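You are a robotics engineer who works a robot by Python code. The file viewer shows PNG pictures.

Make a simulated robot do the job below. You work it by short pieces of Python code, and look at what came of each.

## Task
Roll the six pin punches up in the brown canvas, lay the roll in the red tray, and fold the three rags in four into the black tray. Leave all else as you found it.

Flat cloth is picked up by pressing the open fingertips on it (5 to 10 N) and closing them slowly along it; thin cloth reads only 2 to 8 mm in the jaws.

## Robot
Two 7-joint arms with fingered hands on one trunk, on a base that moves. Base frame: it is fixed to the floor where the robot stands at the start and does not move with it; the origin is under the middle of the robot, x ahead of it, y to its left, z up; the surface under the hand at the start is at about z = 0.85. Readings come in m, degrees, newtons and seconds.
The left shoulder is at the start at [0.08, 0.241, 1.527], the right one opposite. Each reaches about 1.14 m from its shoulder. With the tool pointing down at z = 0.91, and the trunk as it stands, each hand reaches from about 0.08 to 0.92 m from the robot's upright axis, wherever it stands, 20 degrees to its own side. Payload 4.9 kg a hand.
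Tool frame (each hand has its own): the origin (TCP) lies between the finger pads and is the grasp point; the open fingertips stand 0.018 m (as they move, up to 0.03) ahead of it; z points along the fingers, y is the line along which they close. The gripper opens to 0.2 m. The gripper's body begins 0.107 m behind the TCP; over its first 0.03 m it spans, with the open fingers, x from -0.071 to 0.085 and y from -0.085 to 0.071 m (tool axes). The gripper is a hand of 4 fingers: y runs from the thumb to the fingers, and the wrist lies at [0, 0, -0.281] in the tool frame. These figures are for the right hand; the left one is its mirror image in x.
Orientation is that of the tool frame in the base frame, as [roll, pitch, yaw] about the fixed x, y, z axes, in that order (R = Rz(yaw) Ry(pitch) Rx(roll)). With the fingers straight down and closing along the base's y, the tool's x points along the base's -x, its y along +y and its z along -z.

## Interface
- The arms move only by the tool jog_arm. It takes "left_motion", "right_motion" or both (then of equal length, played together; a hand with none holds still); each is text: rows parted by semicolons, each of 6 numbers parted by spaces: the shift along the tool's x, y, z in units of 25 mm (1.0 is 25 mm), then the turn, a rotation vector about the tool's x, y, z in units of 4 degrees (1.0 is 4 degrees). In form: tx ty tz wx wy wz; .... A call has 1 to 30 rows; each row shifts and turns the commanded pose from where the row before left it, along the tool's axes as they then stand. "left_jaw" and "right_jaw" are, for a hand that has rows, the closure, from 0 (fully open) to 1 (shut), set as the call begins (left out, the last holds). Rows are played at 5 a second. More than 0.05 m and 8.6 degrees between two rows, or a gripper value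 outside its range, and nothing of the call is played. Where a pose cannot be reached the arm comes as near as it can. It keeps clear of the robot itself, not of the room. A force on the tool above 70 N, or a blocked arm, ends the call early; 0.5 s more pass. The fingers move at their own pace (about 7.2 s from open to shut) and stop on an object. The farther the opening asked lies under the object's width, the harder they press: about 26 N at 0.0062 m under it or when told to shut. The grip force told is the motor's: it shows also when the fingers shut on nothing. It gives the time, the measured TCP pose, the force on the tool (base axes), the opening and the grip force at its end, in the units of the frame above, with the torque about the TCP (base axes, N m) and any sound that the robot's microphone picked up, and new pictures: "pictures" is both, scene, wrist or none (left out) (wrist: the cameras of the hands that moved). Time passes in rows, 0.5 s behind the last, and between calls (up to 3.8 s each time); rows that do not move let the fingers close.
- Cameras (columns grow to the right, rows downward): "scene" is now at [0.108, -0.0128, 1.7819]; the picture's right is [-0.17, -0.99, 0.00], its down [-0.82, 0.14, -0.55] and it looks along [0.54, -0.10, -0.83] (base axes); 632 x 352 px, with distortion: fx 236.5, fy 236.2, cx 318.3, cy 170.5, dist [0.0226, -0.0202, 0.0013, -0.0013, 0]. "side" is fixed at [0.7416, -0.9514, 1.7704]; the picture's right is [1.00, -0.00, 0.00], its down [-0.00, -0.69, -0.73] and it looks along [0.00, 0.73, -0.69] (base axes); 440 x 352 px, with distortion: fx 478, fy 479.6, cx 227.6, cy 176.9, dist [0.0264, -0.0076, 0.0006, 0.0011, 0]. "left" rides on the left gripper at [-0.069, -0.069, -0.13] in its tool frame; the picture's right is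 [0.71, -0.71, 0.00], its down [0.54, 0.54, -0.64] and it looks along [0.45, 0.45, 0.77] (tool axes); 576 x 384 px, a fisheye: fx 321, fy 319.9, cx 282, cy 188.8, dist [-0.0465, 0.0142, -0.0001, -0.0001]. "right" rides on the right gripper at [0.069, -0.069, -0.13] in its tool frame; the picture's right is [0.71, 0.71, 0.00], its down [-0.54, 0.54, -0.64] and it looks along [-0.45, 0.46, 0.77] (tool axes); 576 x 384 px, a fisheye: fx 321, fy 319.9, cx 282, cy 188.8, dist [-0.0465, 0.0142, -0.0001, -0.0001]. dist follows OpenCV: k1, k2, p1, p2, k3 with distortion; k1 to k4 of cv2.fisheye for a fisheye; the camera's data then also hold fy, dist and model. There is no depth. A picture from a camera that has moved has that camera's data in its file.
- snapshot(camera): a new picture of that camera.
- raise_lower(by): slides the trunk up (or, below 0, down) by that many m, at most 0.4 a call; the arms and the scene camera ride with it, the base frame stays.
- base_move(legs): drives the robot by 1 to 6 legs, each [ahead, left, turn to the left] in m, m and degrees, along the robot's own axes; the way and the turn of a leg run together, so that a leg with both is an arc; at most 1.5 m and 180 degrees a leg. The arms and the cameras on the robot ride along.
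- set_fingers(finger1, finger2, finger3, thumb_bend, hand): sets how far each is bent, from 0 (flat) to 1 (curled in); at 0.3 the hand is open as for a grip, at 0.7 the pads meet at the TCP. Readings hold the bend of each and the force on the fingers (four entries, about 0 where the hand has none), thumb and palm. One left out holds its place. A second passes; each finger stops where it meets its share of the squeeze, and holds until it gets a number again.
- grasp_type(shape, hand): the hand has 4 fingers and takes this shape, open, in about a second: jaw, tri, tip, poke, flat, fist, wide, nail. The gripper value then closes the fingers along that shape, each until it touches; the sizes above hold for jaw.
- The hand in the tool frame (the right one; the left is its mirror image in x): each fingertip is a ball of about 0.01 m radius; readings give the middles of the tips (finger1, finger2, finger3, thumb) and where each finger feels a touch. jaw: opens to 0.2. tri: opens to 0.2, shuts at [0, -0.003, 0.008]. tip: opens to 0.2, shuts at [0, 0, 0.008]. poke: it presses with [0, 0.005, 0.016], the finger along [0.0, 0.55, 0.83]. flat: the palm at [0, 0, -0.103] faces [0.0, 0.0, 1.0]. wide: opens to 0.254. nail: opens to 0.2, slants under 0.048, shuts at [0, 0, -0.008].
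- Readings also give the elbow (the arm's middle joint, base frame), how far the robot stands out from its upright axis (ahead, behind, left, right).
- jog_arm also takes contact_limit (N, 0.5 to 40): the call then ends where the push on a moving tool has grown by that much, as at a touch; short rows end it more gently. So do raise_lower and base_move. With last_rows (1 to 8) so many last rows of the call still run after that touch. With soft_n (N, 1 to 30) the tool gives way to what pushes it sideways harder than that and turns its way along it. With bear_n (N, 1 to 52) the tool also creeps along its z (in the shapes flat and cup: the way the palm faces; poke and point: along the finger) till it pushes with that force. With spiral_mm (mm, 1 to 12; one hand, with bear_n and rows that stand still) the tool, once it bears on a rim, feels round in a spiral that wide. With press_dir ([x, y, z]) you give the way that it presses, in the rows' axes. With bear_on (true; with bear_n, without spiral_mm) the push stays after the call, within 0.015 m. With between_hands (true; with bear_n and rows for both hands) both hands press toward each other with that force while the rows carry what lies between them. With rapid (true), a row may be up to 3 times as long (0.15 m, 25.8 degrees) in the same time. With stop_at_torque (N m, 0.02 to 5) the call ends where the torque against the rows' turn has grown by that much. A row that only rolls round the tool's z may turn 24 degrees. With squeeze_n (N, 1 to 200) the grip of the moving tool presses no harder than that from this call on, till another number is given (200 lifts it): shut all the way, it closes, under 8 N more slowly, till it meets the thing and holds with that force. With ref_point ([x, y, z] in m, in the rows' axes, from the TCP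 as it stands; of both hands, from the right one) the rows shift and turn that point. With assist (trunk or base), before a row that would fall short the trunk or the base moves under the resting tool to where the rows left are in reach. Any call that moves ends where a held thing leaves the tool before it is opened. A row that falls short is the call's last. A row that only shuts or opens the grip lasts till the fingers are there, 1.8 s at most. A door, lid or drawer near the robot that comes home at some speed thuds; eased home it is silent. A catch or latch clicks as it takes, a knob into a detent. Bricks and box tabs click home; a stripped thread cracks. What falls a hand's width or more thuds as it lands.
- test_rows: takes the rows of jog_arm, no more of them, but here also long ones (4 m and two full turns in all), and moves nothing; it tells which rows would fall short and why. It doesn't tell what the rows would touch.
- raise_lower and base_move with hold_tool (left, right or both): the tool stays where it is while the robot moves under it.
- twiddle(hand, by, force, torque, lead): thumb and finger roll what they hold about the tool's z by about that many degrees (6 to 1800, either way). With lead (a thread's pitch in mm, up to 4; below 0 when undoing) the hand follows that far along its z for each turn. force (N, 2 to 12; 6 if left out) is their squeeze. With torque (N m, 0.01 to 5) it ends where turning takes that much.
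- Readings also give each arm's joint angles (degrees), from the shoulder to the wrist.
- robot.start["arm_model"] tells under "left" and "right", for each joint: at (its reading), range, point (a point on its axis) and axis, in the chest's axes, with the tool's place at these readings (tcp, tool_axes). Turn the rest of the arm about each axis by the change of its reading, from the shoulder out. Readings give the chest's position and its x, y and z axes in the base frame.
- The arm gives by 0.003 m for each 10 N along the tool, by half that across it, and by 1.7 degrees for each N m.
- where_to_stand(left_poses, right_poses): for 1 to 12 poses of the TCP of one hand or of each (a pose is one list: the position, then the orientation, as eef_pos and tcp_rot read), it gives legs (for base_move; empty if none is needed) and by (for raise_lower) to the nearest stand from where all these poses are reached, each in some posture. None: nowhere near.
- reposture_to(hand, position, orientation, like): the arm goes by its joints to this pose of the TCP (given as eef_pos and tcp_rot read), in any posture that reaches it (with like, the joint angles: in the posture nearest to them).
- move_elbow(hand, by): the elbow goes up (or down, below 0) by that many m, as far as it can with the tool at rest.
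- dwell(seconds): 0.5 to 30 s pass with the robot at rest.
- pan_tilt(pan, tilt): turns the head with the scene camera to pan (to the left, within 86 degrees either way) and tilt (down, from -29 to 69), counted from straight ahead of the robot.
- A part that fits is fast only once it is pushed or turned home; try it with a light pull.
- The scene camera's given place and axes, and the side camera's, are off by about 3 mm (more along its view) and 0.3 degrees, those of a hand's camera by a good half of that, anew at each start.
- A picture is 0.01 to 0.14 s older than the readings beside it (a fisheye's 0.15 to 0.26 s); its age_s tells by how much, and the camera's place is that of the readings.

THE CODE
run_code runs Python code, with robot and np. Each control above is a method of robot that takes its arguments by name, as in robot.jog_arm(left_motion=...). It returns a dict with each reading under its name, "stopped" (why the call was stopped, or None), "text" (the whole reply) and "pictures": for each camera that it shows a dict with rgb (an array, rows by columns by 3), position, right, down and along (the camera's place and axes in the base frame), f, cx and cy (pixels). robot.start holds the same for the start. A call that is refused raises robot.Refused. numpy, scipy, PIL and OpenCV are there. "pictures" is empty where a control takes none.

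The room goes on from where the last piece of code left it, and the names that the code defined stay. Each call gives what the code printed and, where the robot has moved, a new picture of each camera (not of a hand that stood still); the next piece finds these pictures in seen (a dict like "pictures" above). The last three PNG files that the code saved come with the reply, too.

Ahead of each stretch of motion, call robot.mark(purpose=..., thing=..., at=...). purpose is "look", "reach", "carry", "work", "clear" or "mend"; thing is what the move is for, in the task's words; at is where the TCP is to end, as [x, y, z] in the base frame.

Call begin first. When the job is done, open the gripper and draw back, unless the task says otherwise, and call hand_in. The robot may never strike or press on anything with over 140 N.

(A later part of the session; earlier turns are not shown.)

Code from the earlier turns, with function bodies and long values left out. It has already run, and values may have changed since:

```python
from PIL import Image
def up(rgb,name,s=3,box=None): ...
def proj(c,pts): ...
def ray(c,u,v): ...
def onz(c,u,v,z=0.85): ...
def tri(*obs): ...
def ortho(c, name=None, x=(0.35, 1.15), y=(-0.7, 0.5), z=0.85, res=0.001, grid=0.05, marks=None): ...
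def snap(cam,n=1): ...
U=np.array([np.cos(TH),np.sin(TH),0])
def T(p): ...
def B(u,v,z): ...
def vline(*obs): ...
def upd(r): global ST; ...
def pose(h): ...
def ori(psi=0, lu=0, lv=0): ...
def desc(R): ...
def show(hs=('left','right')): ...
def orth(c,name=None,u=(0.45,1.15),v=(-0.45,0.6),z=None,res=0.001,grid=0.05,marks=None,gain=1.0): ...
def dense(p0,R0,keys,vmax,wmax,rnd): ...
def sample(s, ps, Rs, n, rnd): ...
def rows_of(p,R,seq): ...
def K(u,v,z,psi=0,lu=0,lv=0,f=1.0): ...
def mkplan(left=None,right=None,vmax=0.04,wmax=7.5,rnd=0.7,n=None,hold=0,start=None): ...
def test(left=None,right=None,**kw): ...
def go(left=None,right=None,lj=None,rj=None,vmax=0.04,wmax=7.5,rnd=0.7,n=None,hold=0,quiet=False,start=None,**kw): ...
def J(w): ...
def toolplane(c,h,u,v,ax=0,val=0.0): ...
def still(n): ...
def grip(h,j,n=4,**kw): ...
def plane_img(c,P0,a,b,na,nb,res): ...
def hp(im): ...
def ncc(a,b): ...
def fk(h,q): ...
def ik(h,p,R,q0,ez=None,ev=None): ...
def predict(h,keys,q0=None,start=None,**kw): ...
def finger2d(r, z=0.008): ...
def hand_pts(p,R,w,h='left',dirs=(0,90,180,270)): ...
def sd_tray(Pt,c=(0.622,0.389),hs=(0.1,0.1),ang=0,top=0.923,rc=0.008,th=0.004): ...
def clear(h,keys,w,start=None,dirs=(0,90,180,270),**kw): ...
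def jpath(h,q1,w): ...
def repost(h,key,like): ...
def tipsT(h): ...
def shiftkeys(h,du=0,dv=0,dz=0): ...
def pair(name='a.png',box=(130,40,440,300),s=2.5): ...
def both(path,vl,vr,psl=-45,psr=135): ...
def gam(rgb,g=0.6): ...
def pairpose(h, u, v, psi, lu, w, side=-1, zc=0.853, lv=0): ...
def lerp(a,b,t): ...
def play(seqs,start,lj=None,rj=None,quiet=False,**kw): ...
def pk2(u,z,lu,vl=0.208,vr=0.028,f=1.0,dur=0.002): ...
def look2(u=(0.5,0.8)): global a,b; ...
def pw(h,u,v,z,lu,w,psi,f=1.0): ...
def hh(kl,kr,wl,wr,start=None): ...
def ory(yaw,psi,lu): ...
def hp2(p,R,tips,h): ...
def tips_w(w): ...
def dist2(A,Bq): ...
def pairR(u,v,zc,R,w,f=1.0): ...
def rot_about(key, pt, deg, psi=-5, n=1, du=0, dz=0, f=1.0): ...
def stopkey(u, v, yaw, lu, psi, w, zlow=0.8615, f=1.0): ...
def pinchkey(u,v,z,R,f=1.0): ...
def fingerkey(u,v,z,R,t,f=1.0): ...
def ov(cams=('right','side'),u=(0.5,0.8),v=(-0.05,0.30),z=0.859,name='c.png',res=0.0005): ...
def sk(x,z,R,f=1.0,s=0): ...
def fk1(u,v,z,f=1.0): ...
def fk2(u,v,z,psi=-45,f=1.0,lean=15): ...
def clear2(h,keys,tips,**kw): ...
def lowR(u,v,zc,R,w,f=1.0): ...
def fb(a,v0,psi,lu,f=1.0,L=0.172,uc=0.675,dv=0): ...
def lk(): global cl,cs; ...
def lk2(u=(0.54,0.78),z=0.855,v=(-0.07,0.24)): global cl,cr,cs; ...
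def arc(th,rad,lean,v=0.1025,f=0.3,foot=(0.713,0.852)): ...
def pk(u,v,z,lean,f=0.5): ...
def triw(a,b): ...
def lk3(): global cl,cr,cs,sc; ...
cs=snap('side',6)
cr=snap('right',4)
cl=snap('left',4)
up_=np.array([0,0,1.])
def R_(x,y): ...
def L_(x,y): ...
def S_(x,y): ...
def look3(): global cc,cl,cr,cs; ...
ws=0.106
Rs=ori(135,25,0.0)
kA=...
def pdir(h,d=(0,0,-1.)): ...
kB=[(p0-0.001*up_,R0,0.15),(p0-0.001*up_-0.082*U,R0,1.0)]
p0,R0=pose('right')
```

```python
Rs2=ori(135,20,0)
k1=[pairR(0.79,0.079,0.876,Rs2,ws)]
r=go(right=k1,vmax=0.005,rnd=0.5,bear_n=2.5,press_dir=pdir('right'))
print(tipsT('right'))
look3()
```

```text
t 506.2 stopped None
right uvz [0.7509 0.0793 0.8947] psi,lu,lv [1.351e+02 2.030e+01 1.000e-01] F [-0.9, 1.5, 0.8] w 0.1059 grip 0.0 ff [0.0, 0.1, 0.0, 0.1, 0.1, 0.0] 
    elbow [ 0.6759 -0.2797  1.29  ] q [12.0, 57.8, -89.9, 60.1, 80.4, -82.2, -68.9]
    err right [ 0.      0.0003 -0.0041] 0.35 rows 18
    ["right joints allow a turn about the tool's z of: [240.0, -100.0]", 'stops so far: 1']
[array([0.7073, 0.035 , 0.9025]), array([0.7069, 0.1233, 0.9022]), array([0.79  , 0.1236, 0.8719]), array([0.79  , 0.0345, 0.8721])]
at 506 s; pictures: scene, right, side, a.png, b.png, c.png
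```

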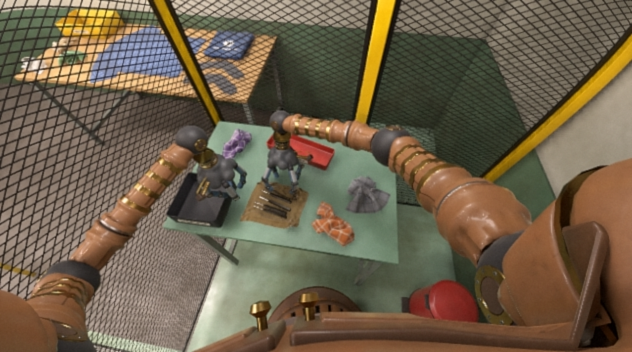

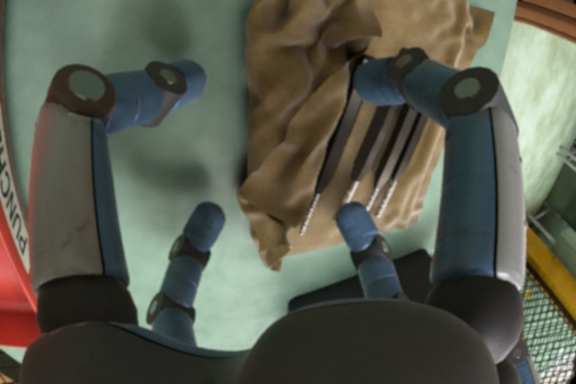

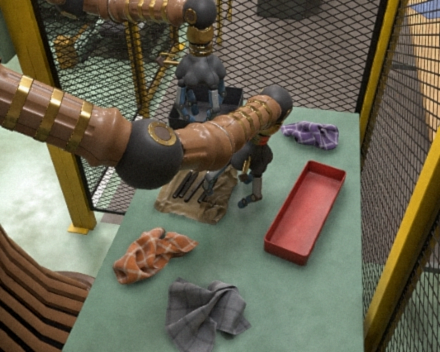

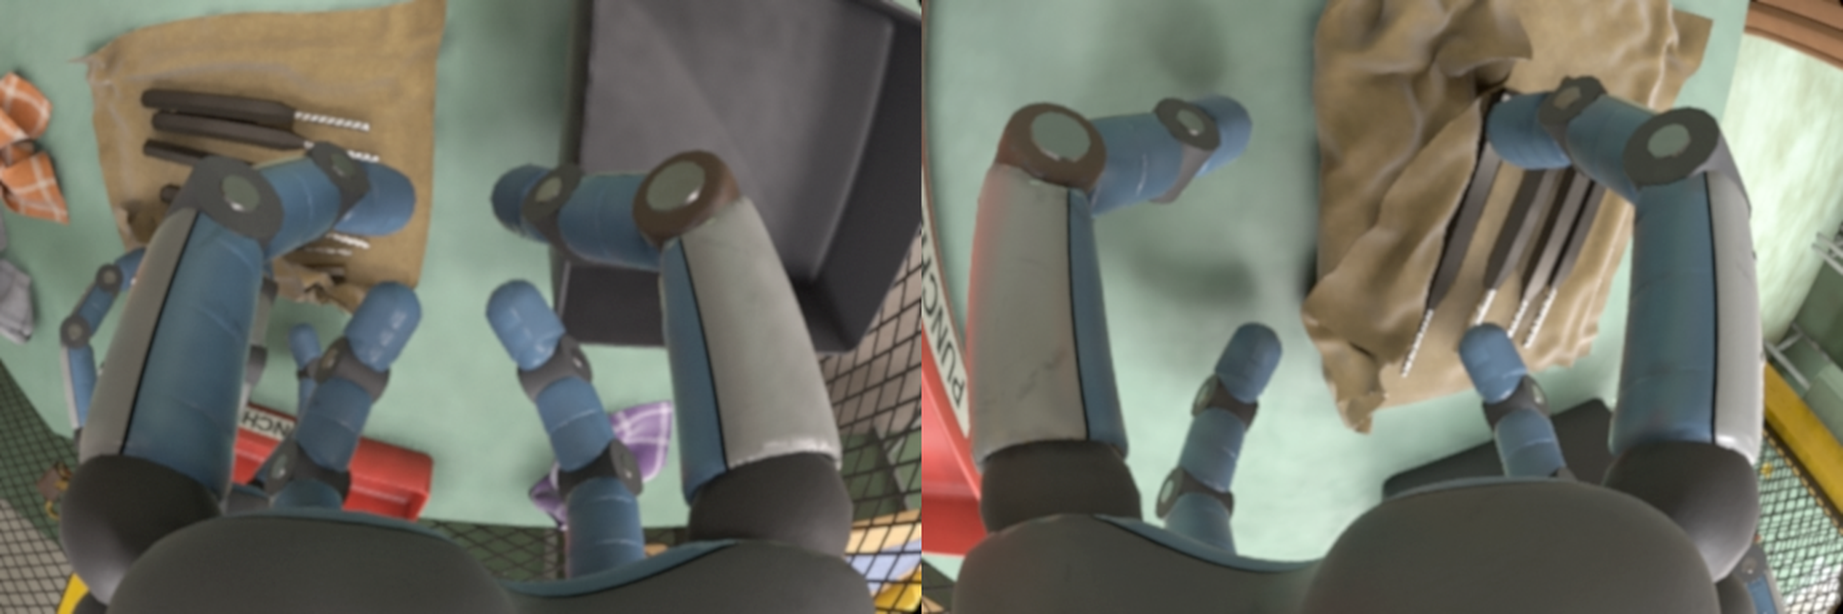

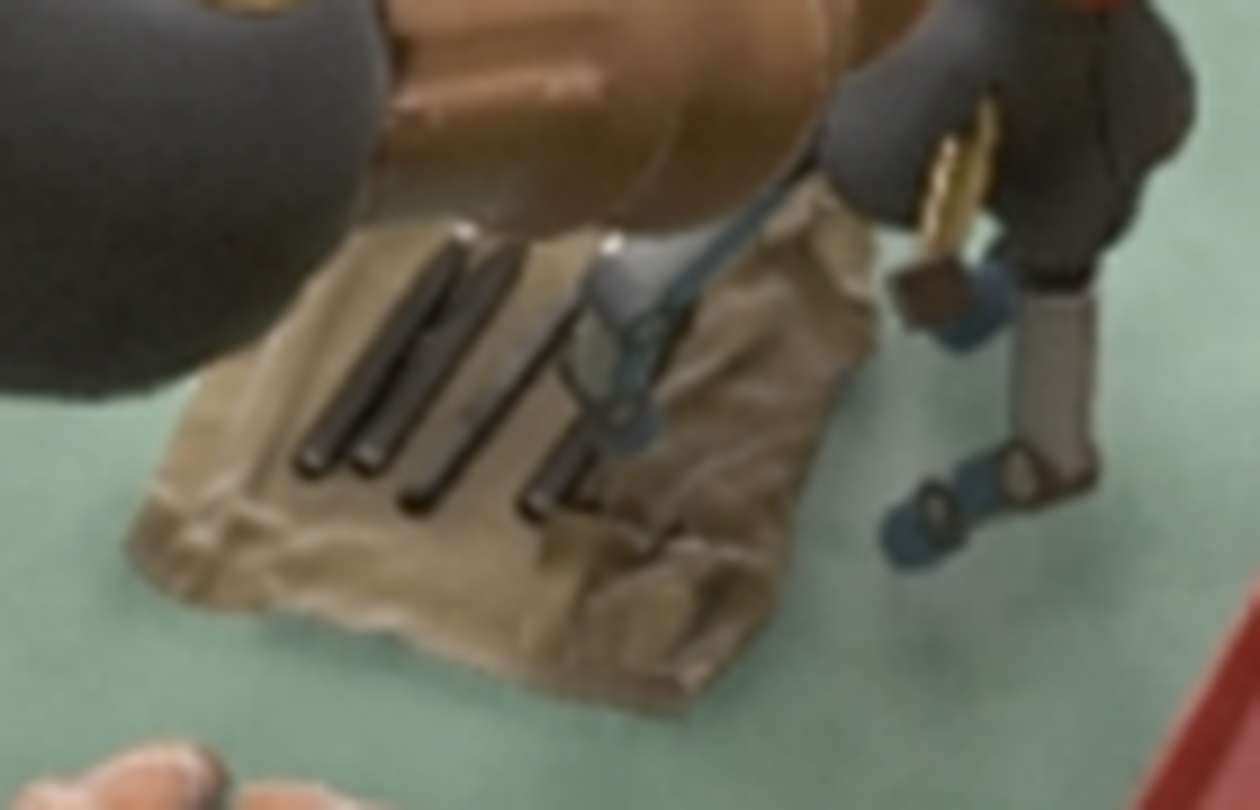

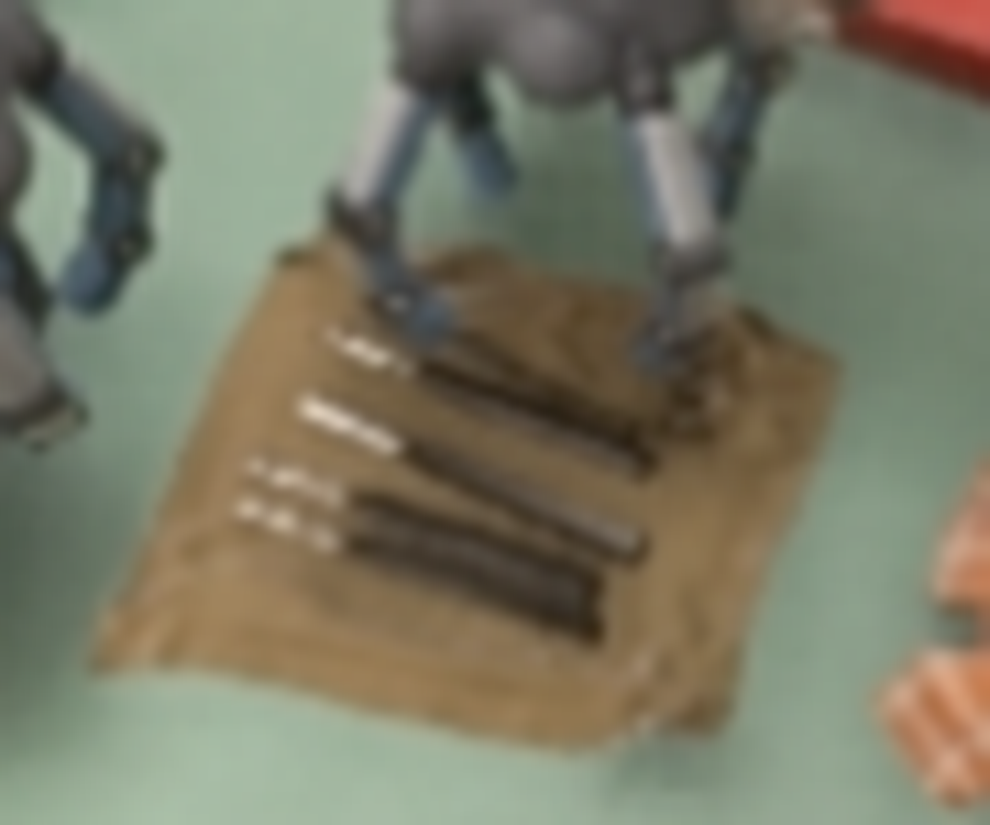

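```python
up(gam(cr['rgb'],0.7),'a.png',4.5,box=(215,0,470,280))
Image.fromarray(np.hstack([orth(c,None,u=(0.54,0.80),v=(-0.05,0.24),z=0.860,res=0.0005,gain=1.4,grid=0.02,marks=tipsT('right')) for c in (cl,cr,cs)])).save('c.png')
```

```text
at 506 s; pictures: a.png, c.png
```

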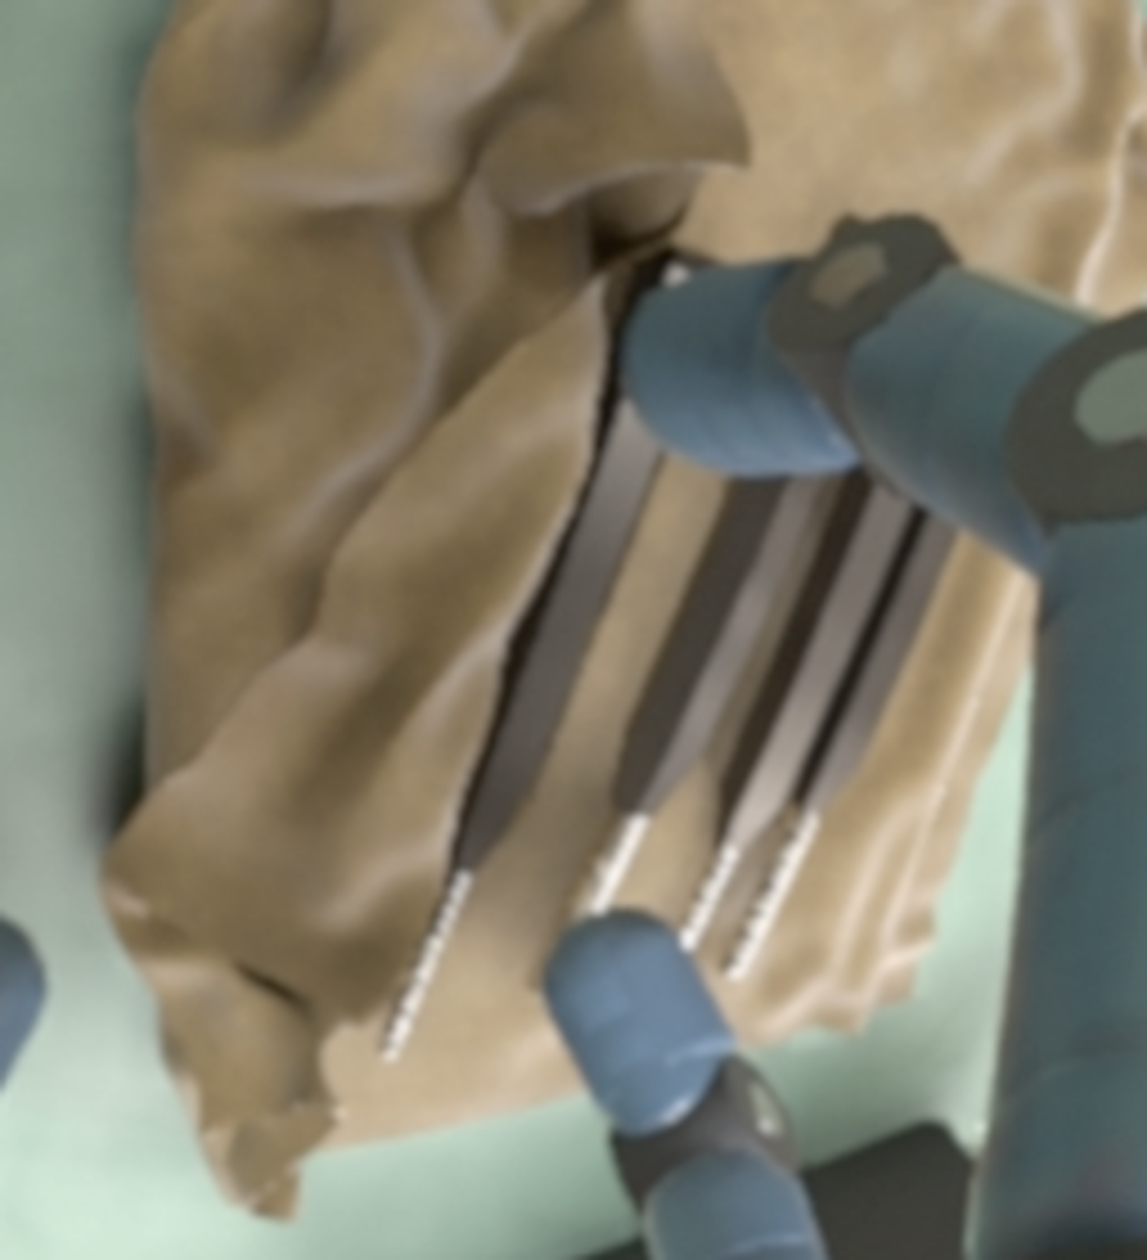

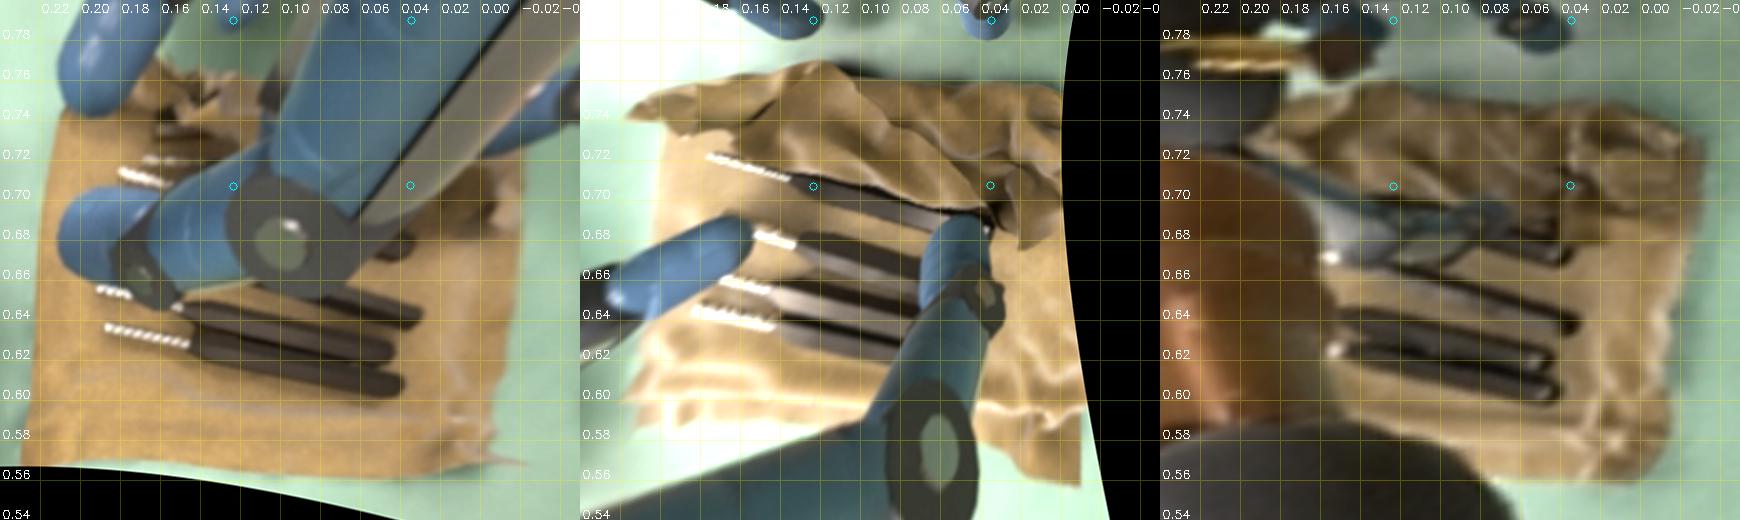

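```python
wp=0.07
Rp=ori(135,-30,0)
kr=[K(0.735,0.06,0.925,135,12,0),K(0.65,0.05,0.93,135,-12,-3),pairR(0.578,0.085,0.90,Rp,wp),pairR(0.584,0.093,0.866,Rp,wp,0.6)]
kl=[K(0.66,0.235,0.98,-45,0,6,0.3),K(0.725,0.20,0.95,-45,5,6,0.6),K(0.738,0.11,0.925,-45,4,2),K(0.732,0.094,0.905,-45,0,0,0.6)]
hh(kl,kr,0.04,0.09)
clear('left',kl,0.04);clear('right',kr,0.08);predict('left',kl);predict('right',kr)
```

```text
hand-hand mm [60. 58. 65. 52. 46. 27. -4. 21. 25. 19. 17.]
left clearance mm black,red,table,lfence,bfence [ 45.9 114.6  35.5 248.1 327.7] at rows [ 3 10 10  0  8]
right clearance mm black,red,table,lfence,bfence [127.6  72.5   2.7 403.6 286.9] at rows [9 0 9 9 0]
left pred elbow v range 0.317 0.4045 end [0.3829 0.317  1.2085] q [ 33.  44. -88.  89.  44. -91.  -8.] maxerr 0.0
right pred elbow v range -0.3635 -0.2682 end [ 0.6382 -0.2682  1.2435] q [   9.   52. -112.   99.   23.  -94.  -13.] maxerr 0.0
at 506 s; pictures: none, as the robot has not moved
```

```python
kr=[K(0.735,0.06,0.925,135,12,0),K(0.65,0.055,0.93,135,-12,-3),pairR(0.577,0.088,0.895,Rp,wp),pairR(0.582,0.093,0.866,Rp,wp,0.7)]
kl=[K(0.68,0.24,0.975,-45,2,6,0.25),K(0.735,0.20,0.95,-45,5,6,0.4),K(0.74,0.125,0.93,-45,4,2)]
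hh(kl,kr,0.04,0.085)
```

```text
hand-hand mm [63. 62. 68. 70. 67. 60. 60. 35. 21. 26. 33. 42. 37.]
at 506 s; pictures: none, as the robot has not moved
```

```python
robot.mark(purpose='mend',thing='pin punches',at=[float(x) for x in kr[-1][0]])
r=go(left=kl,right=kr,rj=J(wp),n=16)
print(tipsT('right'))
lk2(u=(0.54,0.80),z=0.860)
```

```text
t 509.8 stopped None
left uvz [0.7406 0.1247 0.9306] psi,lu,lv [-44.9   4.    1.7] F [1.2, -1.3, -1.0] w 0.0399 grip 0.0 ff [0.1, 0.1, 0.0, 0.0, 0.0, 0.0] 
    elbow [0.3922 0.3305 1.228 ] q [33.6, 47.2, -85.0, 87.5, 50.3, -94.2, -11.6]
right uvz [0.6052 0.0929 0.889 ] psi,lu,lv [134.6 -30.2  -0.2] F [-2.4, -0.4, -0.6] w 0.0693 grip 0.1 ff [0.0, 0.0, 0.0, 0.0, 0.1, 0.0] 
    elbow [ 0.6416 -0.2645  1.249 ] q [8.3, 53.4, -113.4, 99.5, 23.3, -94.0, -10.9]
    err left [ 0.0006 -0.0003  0.0006] 0.33 rows 16
    err right [-0.0003 -0.0001  0.0002] 0.49 rows 16
    ["left joints allow a turn about the tool's z of: [170.0, -200.0]", "right joints allow a turn about the tool's z of: [230.0, -190.0]", 'stops so far: 1']
[array([0.5821, 0.0615, 0.8667]), array([0.5823, 0.1246, 0.8664]), array([0.6359, 0.1242, 0.8987]), array([0.6362, 0.0604, 0.8984])]
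at 510 s; pictures: scene, right, left, side, a.png, c.png
```

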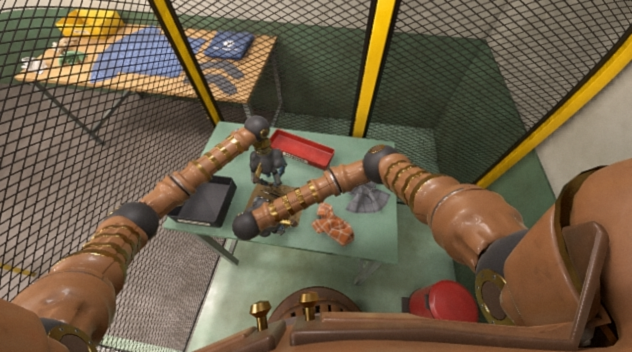

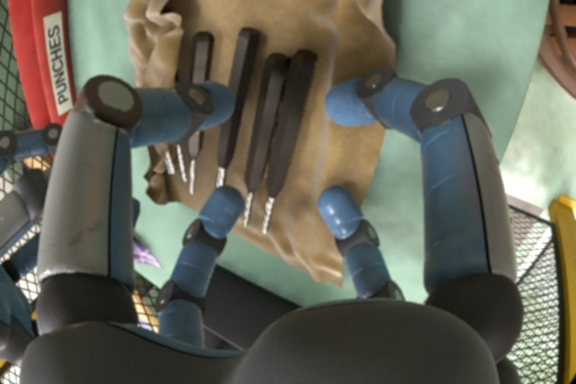

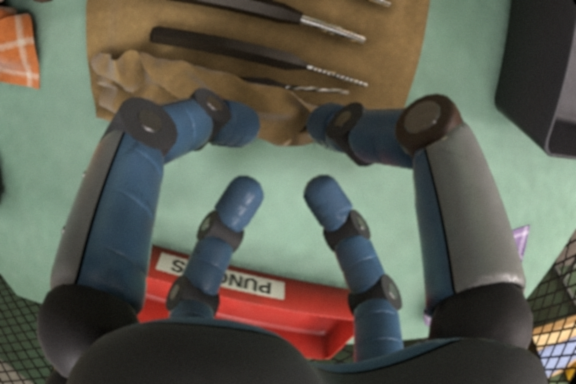

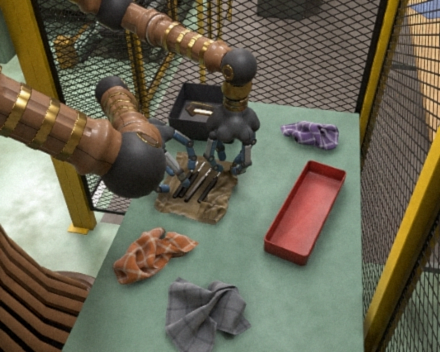

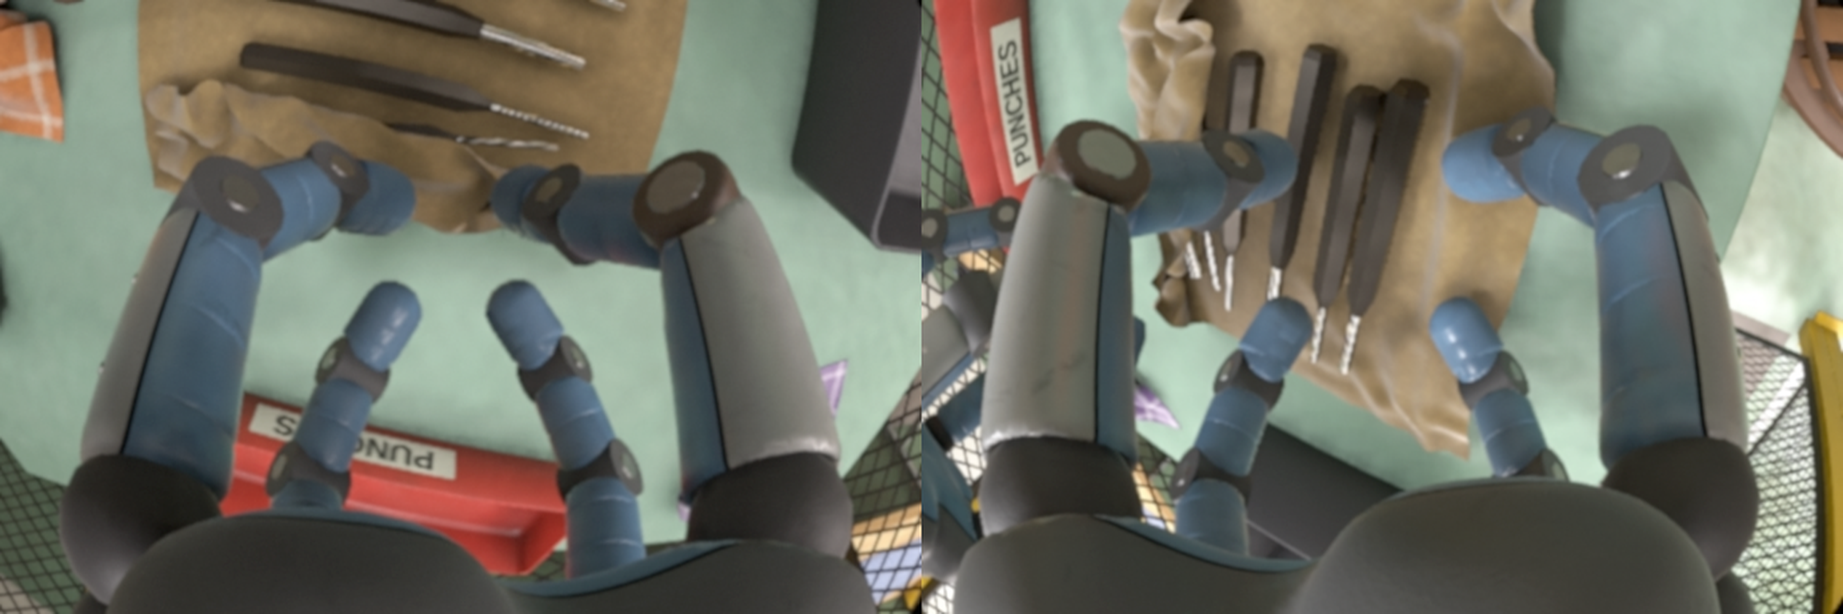

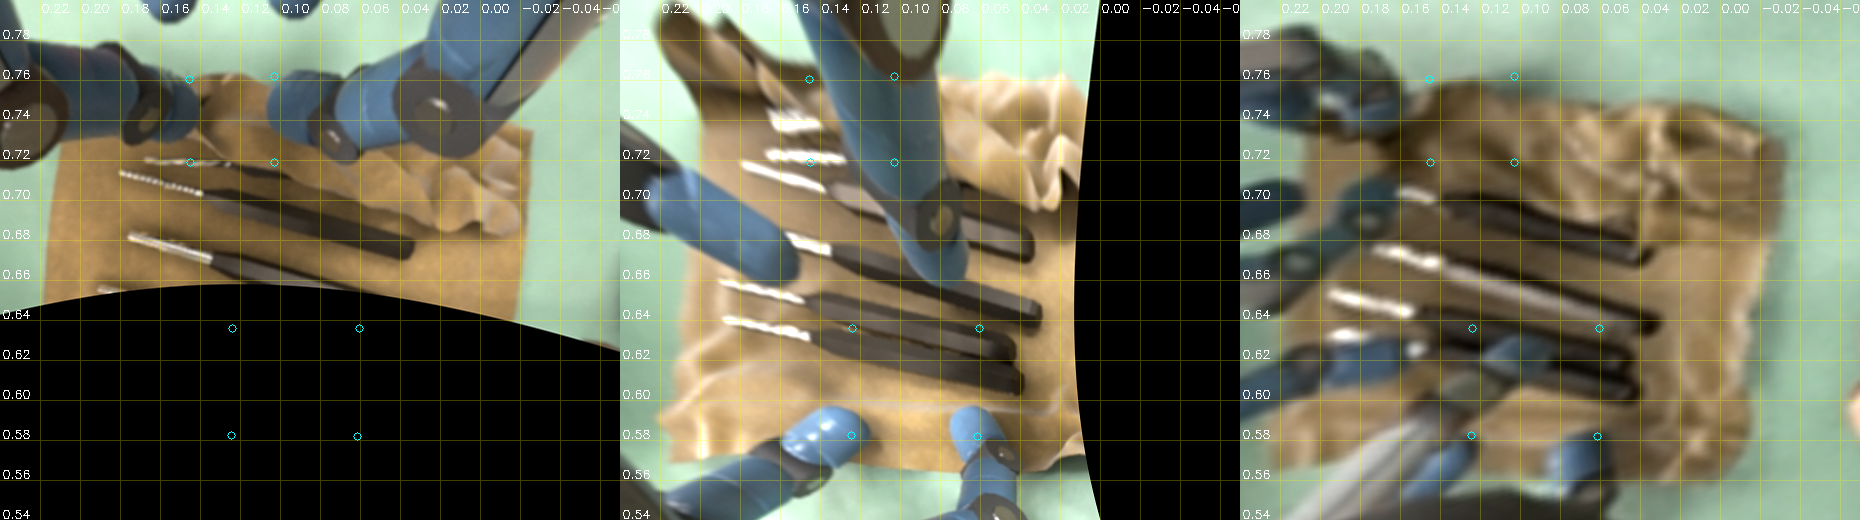

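```python
RLq=ory(-12,-45,0)
kl=[(B(0.730,0.083,0.908),RLq,1.0),(B(0.729,0.081,0.885),RLq,0.5)]
hh(kl,None,0.04,wp)
```

```text
hand-hand mm [40. 31. 17.  9.  6.]
at 510 s; pictures: none, as the robot has not moved
```

```python
Rp=ori(135,-37,0)
kr=[pairR(0.580,0.093,0.866,Rp,wp)]
hh(kl,kr,0.04,wp);clear('right',kr,wp)
robot.mark(purpose='reach',thing='brown canvas',at=[float(x) for x in kl[-1][0]])
r=go(left=kl,right=kr,vmax=0.016,wmax=4)
print(tipsT('left'))
lk2(u=(0.60,0.80),z=0.870)
```

```text
hand-hand mm [41. 33. 20. 13. 12.]
right clearance mm black,red,table,lfence,bfence [129.1 238.    4.4 405.1 477.3] at rows [0 0 0 0 0]
t 511.6 stopped None
left uvz [0.7288 0.081  0.8849] psi,lu,lv [-56.9   0.2   0.5] F [-0.2, -1.5, 0.2] w 0.0399 grip 0.0 ff [0.0, 0.1, 0.0, 0.0, 0.0, 0.0] 
    elbow [0.3851 0.3139 1.21  ] q [32.8, 44.5, -90.6, 88.3, 44.8, -88.1, -18.5]
right uvz [0.6007 0.0926 0.8913] psi,lu,lv [135.2 -36.9  -0.3] F [-0.3, 1.0, -1.1] w 0.0693 grip 0.1 ff [0.1, 0.0, 0.0, 0.0, 0.1, 0.0] 
    elbow [ 0.6335 -0.2477  1.246 ] q [5.2, 53.1, -115.5, 99.0, 18.3, -98.2, -7.6]
    err left [-0.0002  0.     -0.0001] 0.51 rows 8
    err right [ 0.0001 -0.0004 -0.0002] 0.31 rows 8
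    ["left joints allow a turn about the tool's z of: [170.0, -130.0]", "right joints allow a turn about the tool's z of: [230.0, -200.0]", 'stops so far: 1']
[array([0.7033, 0.0641, 0.8772]), array([0.7458, 0.0555, 0.8762]), array([0.7532, 0.0975, 0.8763]), array([0.7122, 0.1054, 0.8774])]
at 512 s; pictures: scene, right, left, side, a.png, c.png
```

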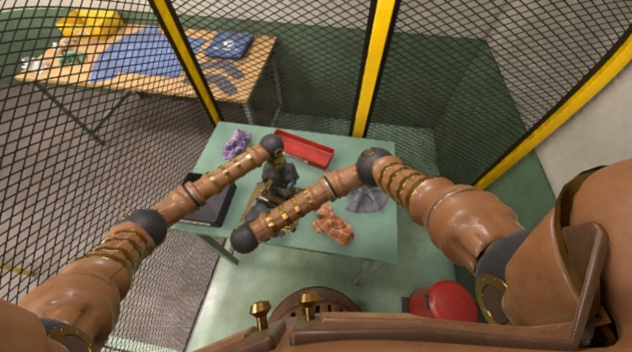

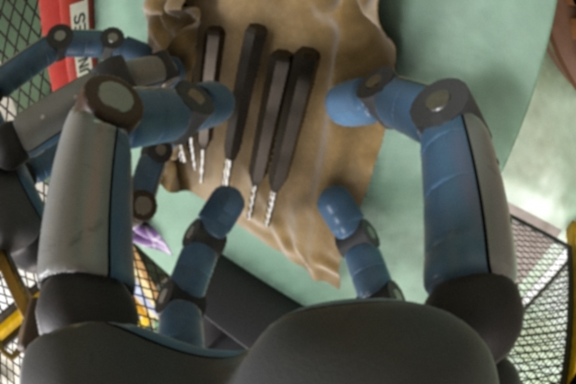

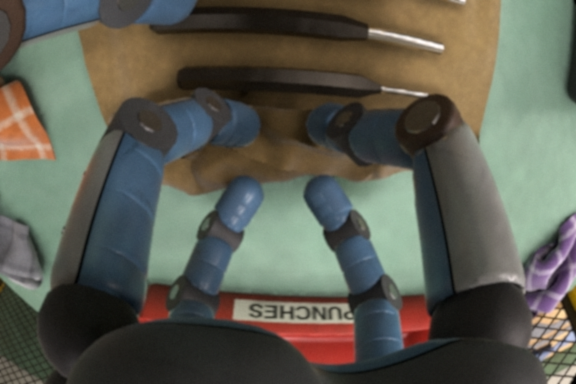

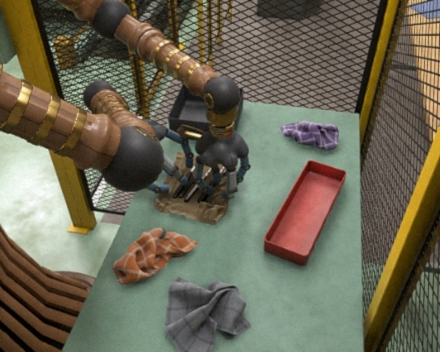

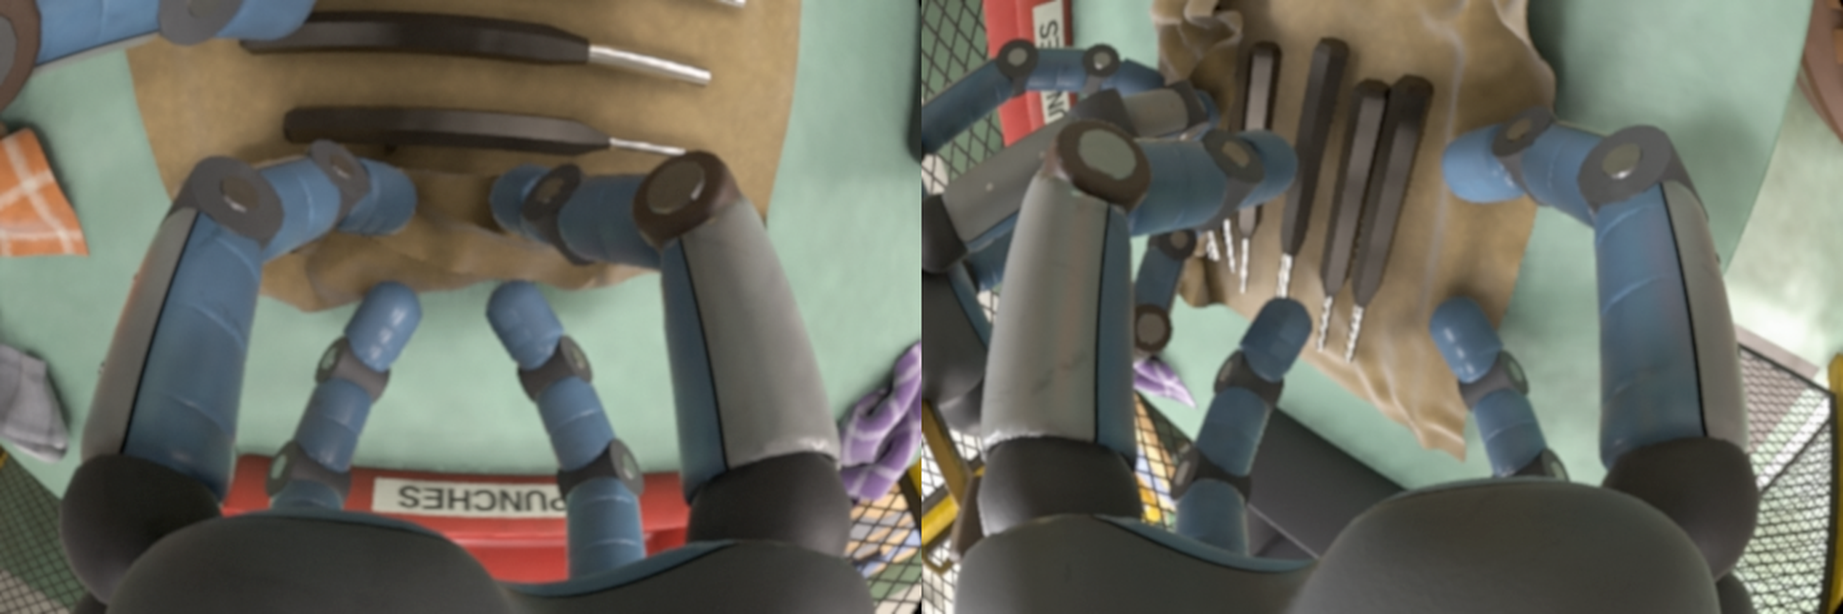

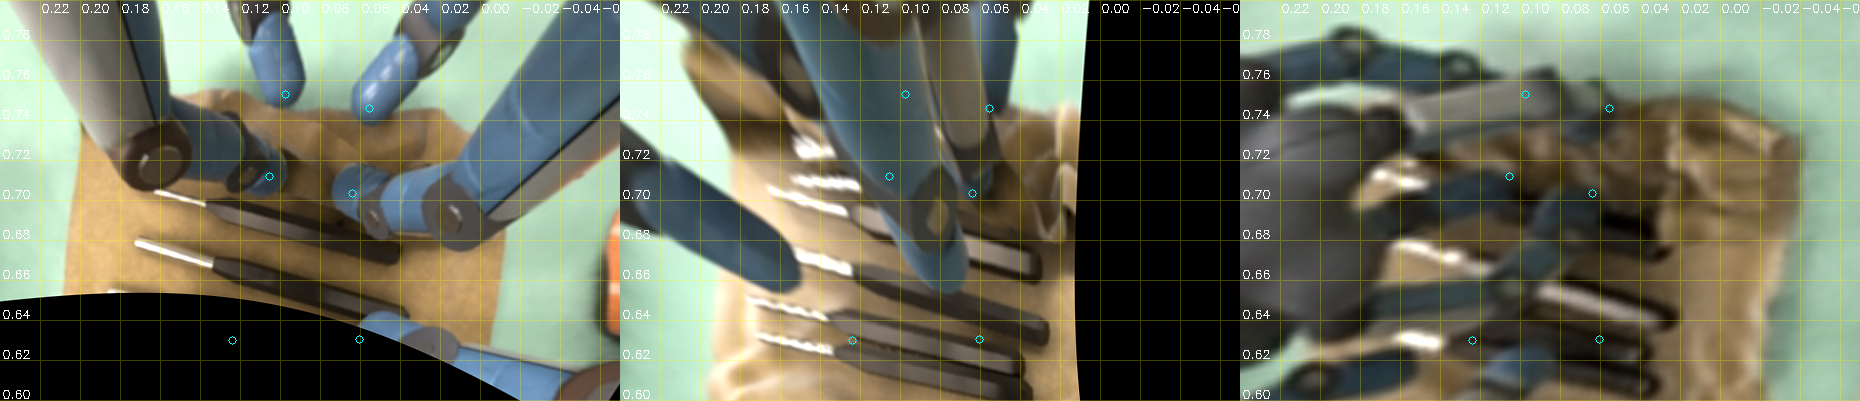

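```python
r=grip('left',1.0,6,bear_n=4)
lk2(u=(0.60,0.80),z=0.870)
```

```text
t 514.6 stopped None
left uvz [0.729  0.0807 0.8849] psi,lu,lv [-56.8   0.1   0.6] F [-0.1, -0.8, 4.5] w 0.0 grip 26.0 ff [0.0, 0.0, 0.0, 0.0, 0.1, 0.0] 
    elbow [0.3841 0.3137 1.209 ] q [32.8, 44.4, -90.5, 88.2, 44.7, -88.0, -18.5]
   tips [[-0.0114, 0.0003, 0.0086], [-0.0001, 0.0106, 0.009], [0.0094, 0.0023, 0.0083], [0.0, -0.0107, 0.0087]]
at 515 s; pictures: scene, left, side, a.png, c.png
```

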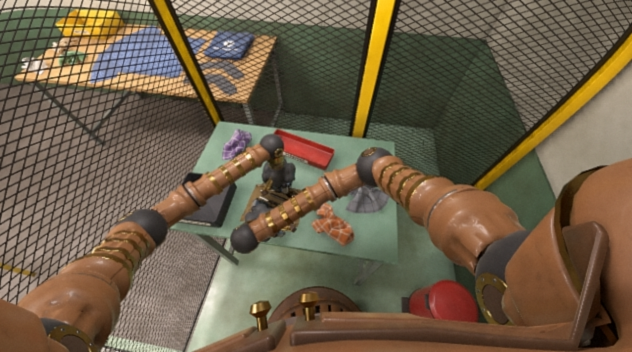

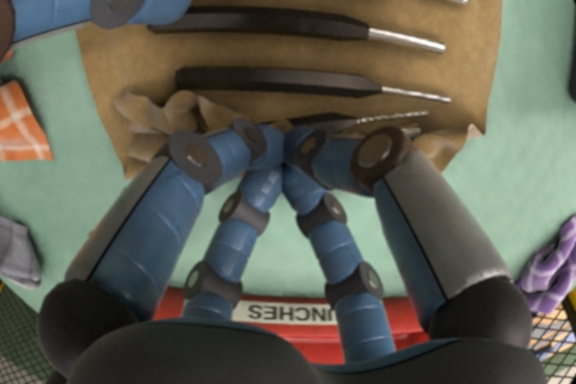

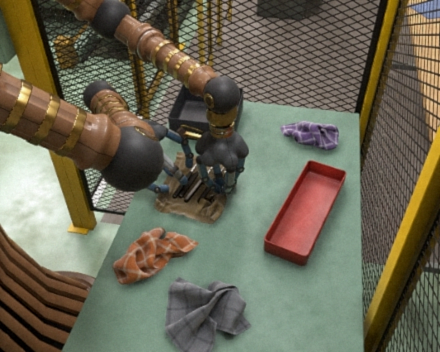

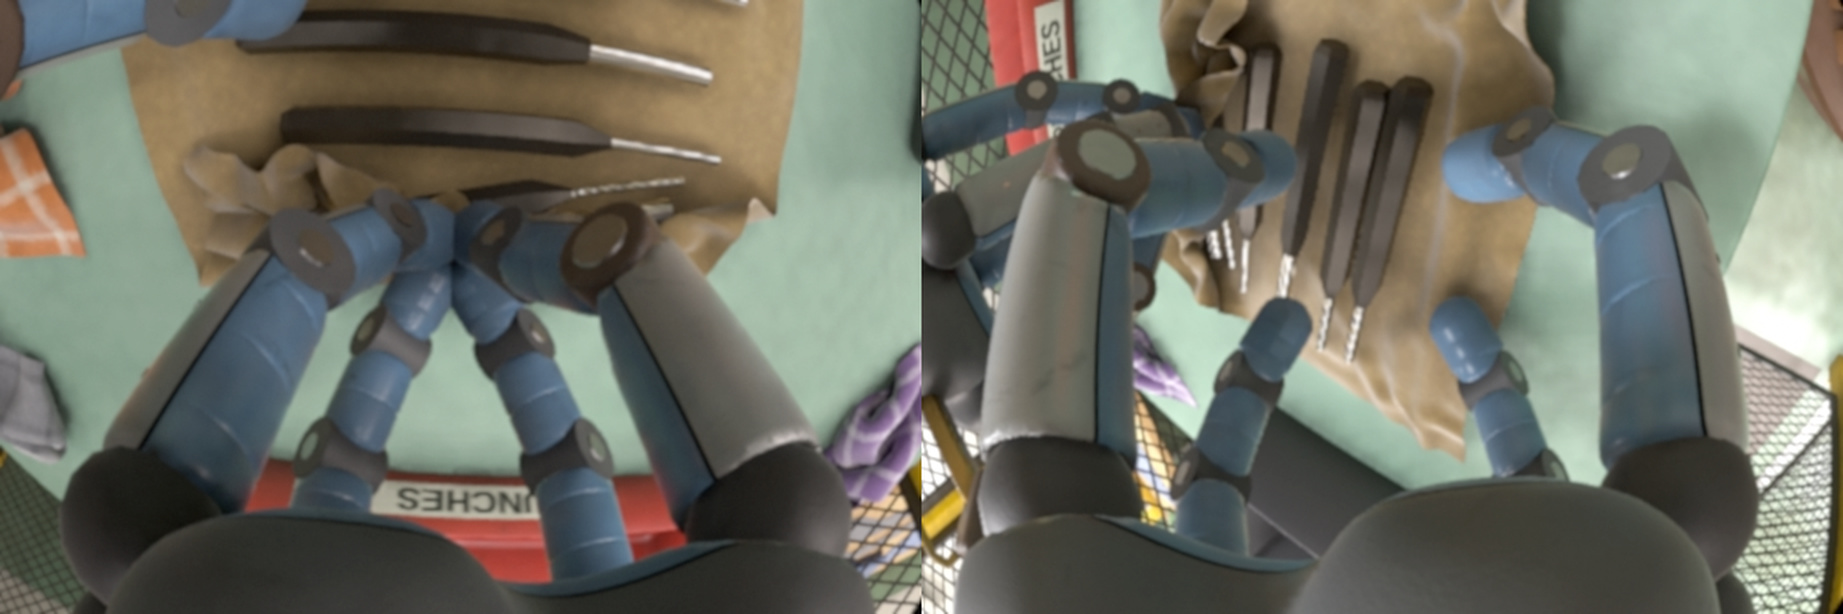

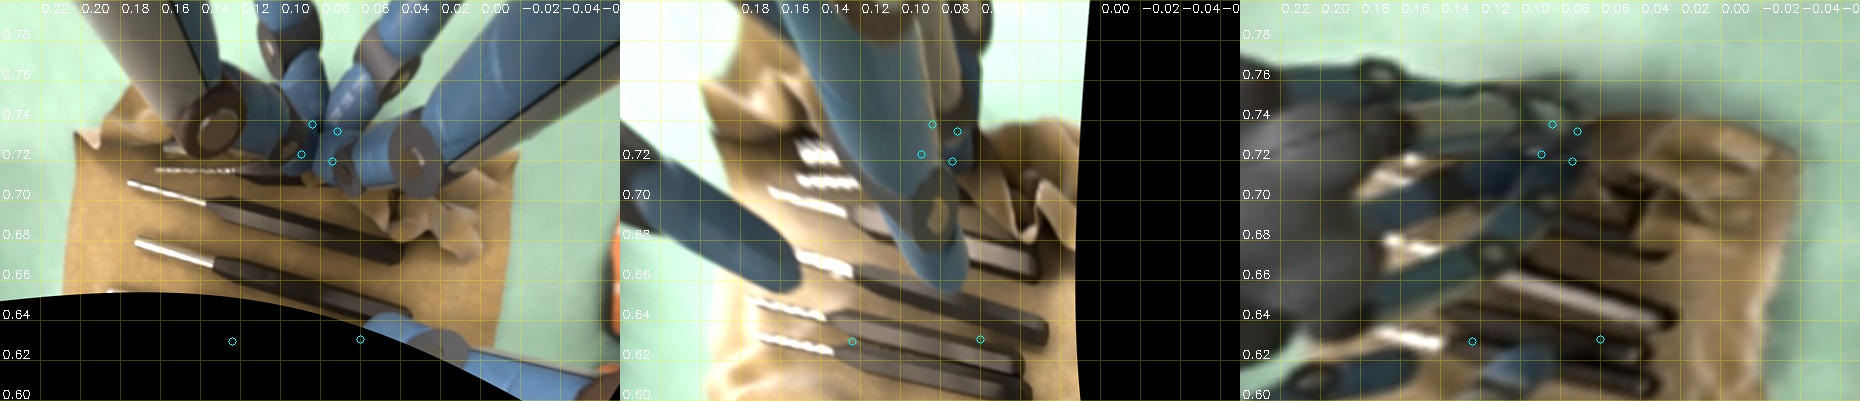

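```python
RLq2=ory(-4,-45,20)
kl=[pinchkey(0.738,0.081,0.885,ory(-10,-45,6),0.6),pinchkey(0.756,0.083,0.883,RLq2)]
kr=[pairR(0.592,0.093,0.8642,Rp,wp),pairR(0.646,0.093,0.864,Rp,wp)]
hh(kl,kr,0.003,wp);predict('left',kl);clear('left',kl,0.003)
```

```text
hand-hand mm [19. 16. 14. 14. 13. 13.]
left pred elbow v range 0.2361 0.3094 end [0.4871 0.2361 1.262 ] q [ 11.  52. -79.  57.  60. -97. -21.] maxerr 0.0
left clearance mm black,red,table,lfence,bfence [146.4  73.9  16.8 417.8 266.7] at rows [0 5 0 0 5]
at 515 s; pictures: none, as the robot has not moved
```

```python
robot.mark(purpose='mend',thing='pin punches',at=[float(x) for x in kr[-1][0]])
r=go(left=kl,right=kr,vmax=0.007,wmax=4)
print(tipsT('right'))
lk2(u=(0.56,0.80),z=0.862)
```

```text
t 518.2 stopped None
left uvz [0.7593 0.0829 0.8888] psi,lu,lv [-49.3  19.7  -1.8] F [0.2, -2.3, 0.5] w 0.0 grip 25.9 ff [0.0, 0.1, 0.0, 0.1, 0.0, 0.0] 
    elbow [0.483  0.2392 1.257 ] q [11.9, 51.6, -78.6, 59.5, 59.1, -97.4, -20.3]
right uvz [0.6671 0.0924 0.8892] psi,lu,lv [134.7 -36.8   0.2] F [-2.4, 0.2, 0.0] w 0.07 grip 0.2 ff [0.5, 0.0, 0.0, 0.0, 0.0, 0.1] 
    elbow [ 0.6525 -0.2626  1.264 ] q [8.2, 55.9, -115.1, 95.3, 19.9, -92.4, -11.4]
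    err left [ 0.0006  0.0001 -0.0017] 0.56 rows 12
    err right [ 0.0005 -0.0006 -0.0003] 0.36 rows 12
    ["left joints allow a turn about the tool's z of: [150.0, -200.0]", "right joints allow a turn about the tool's z of: [230.0, -190.0]", 'stops so far: 1']
[array([0.6463, 0.0611, 0.864 ]), array([0.646 , 0.124 , 0.8645]), array([0.6965, 0.1237, 0.9022]), array([0.6967, 0.0599, 0.9024])]
at 518 s; pictures: scene, right, left, side, a.png, c.png
```

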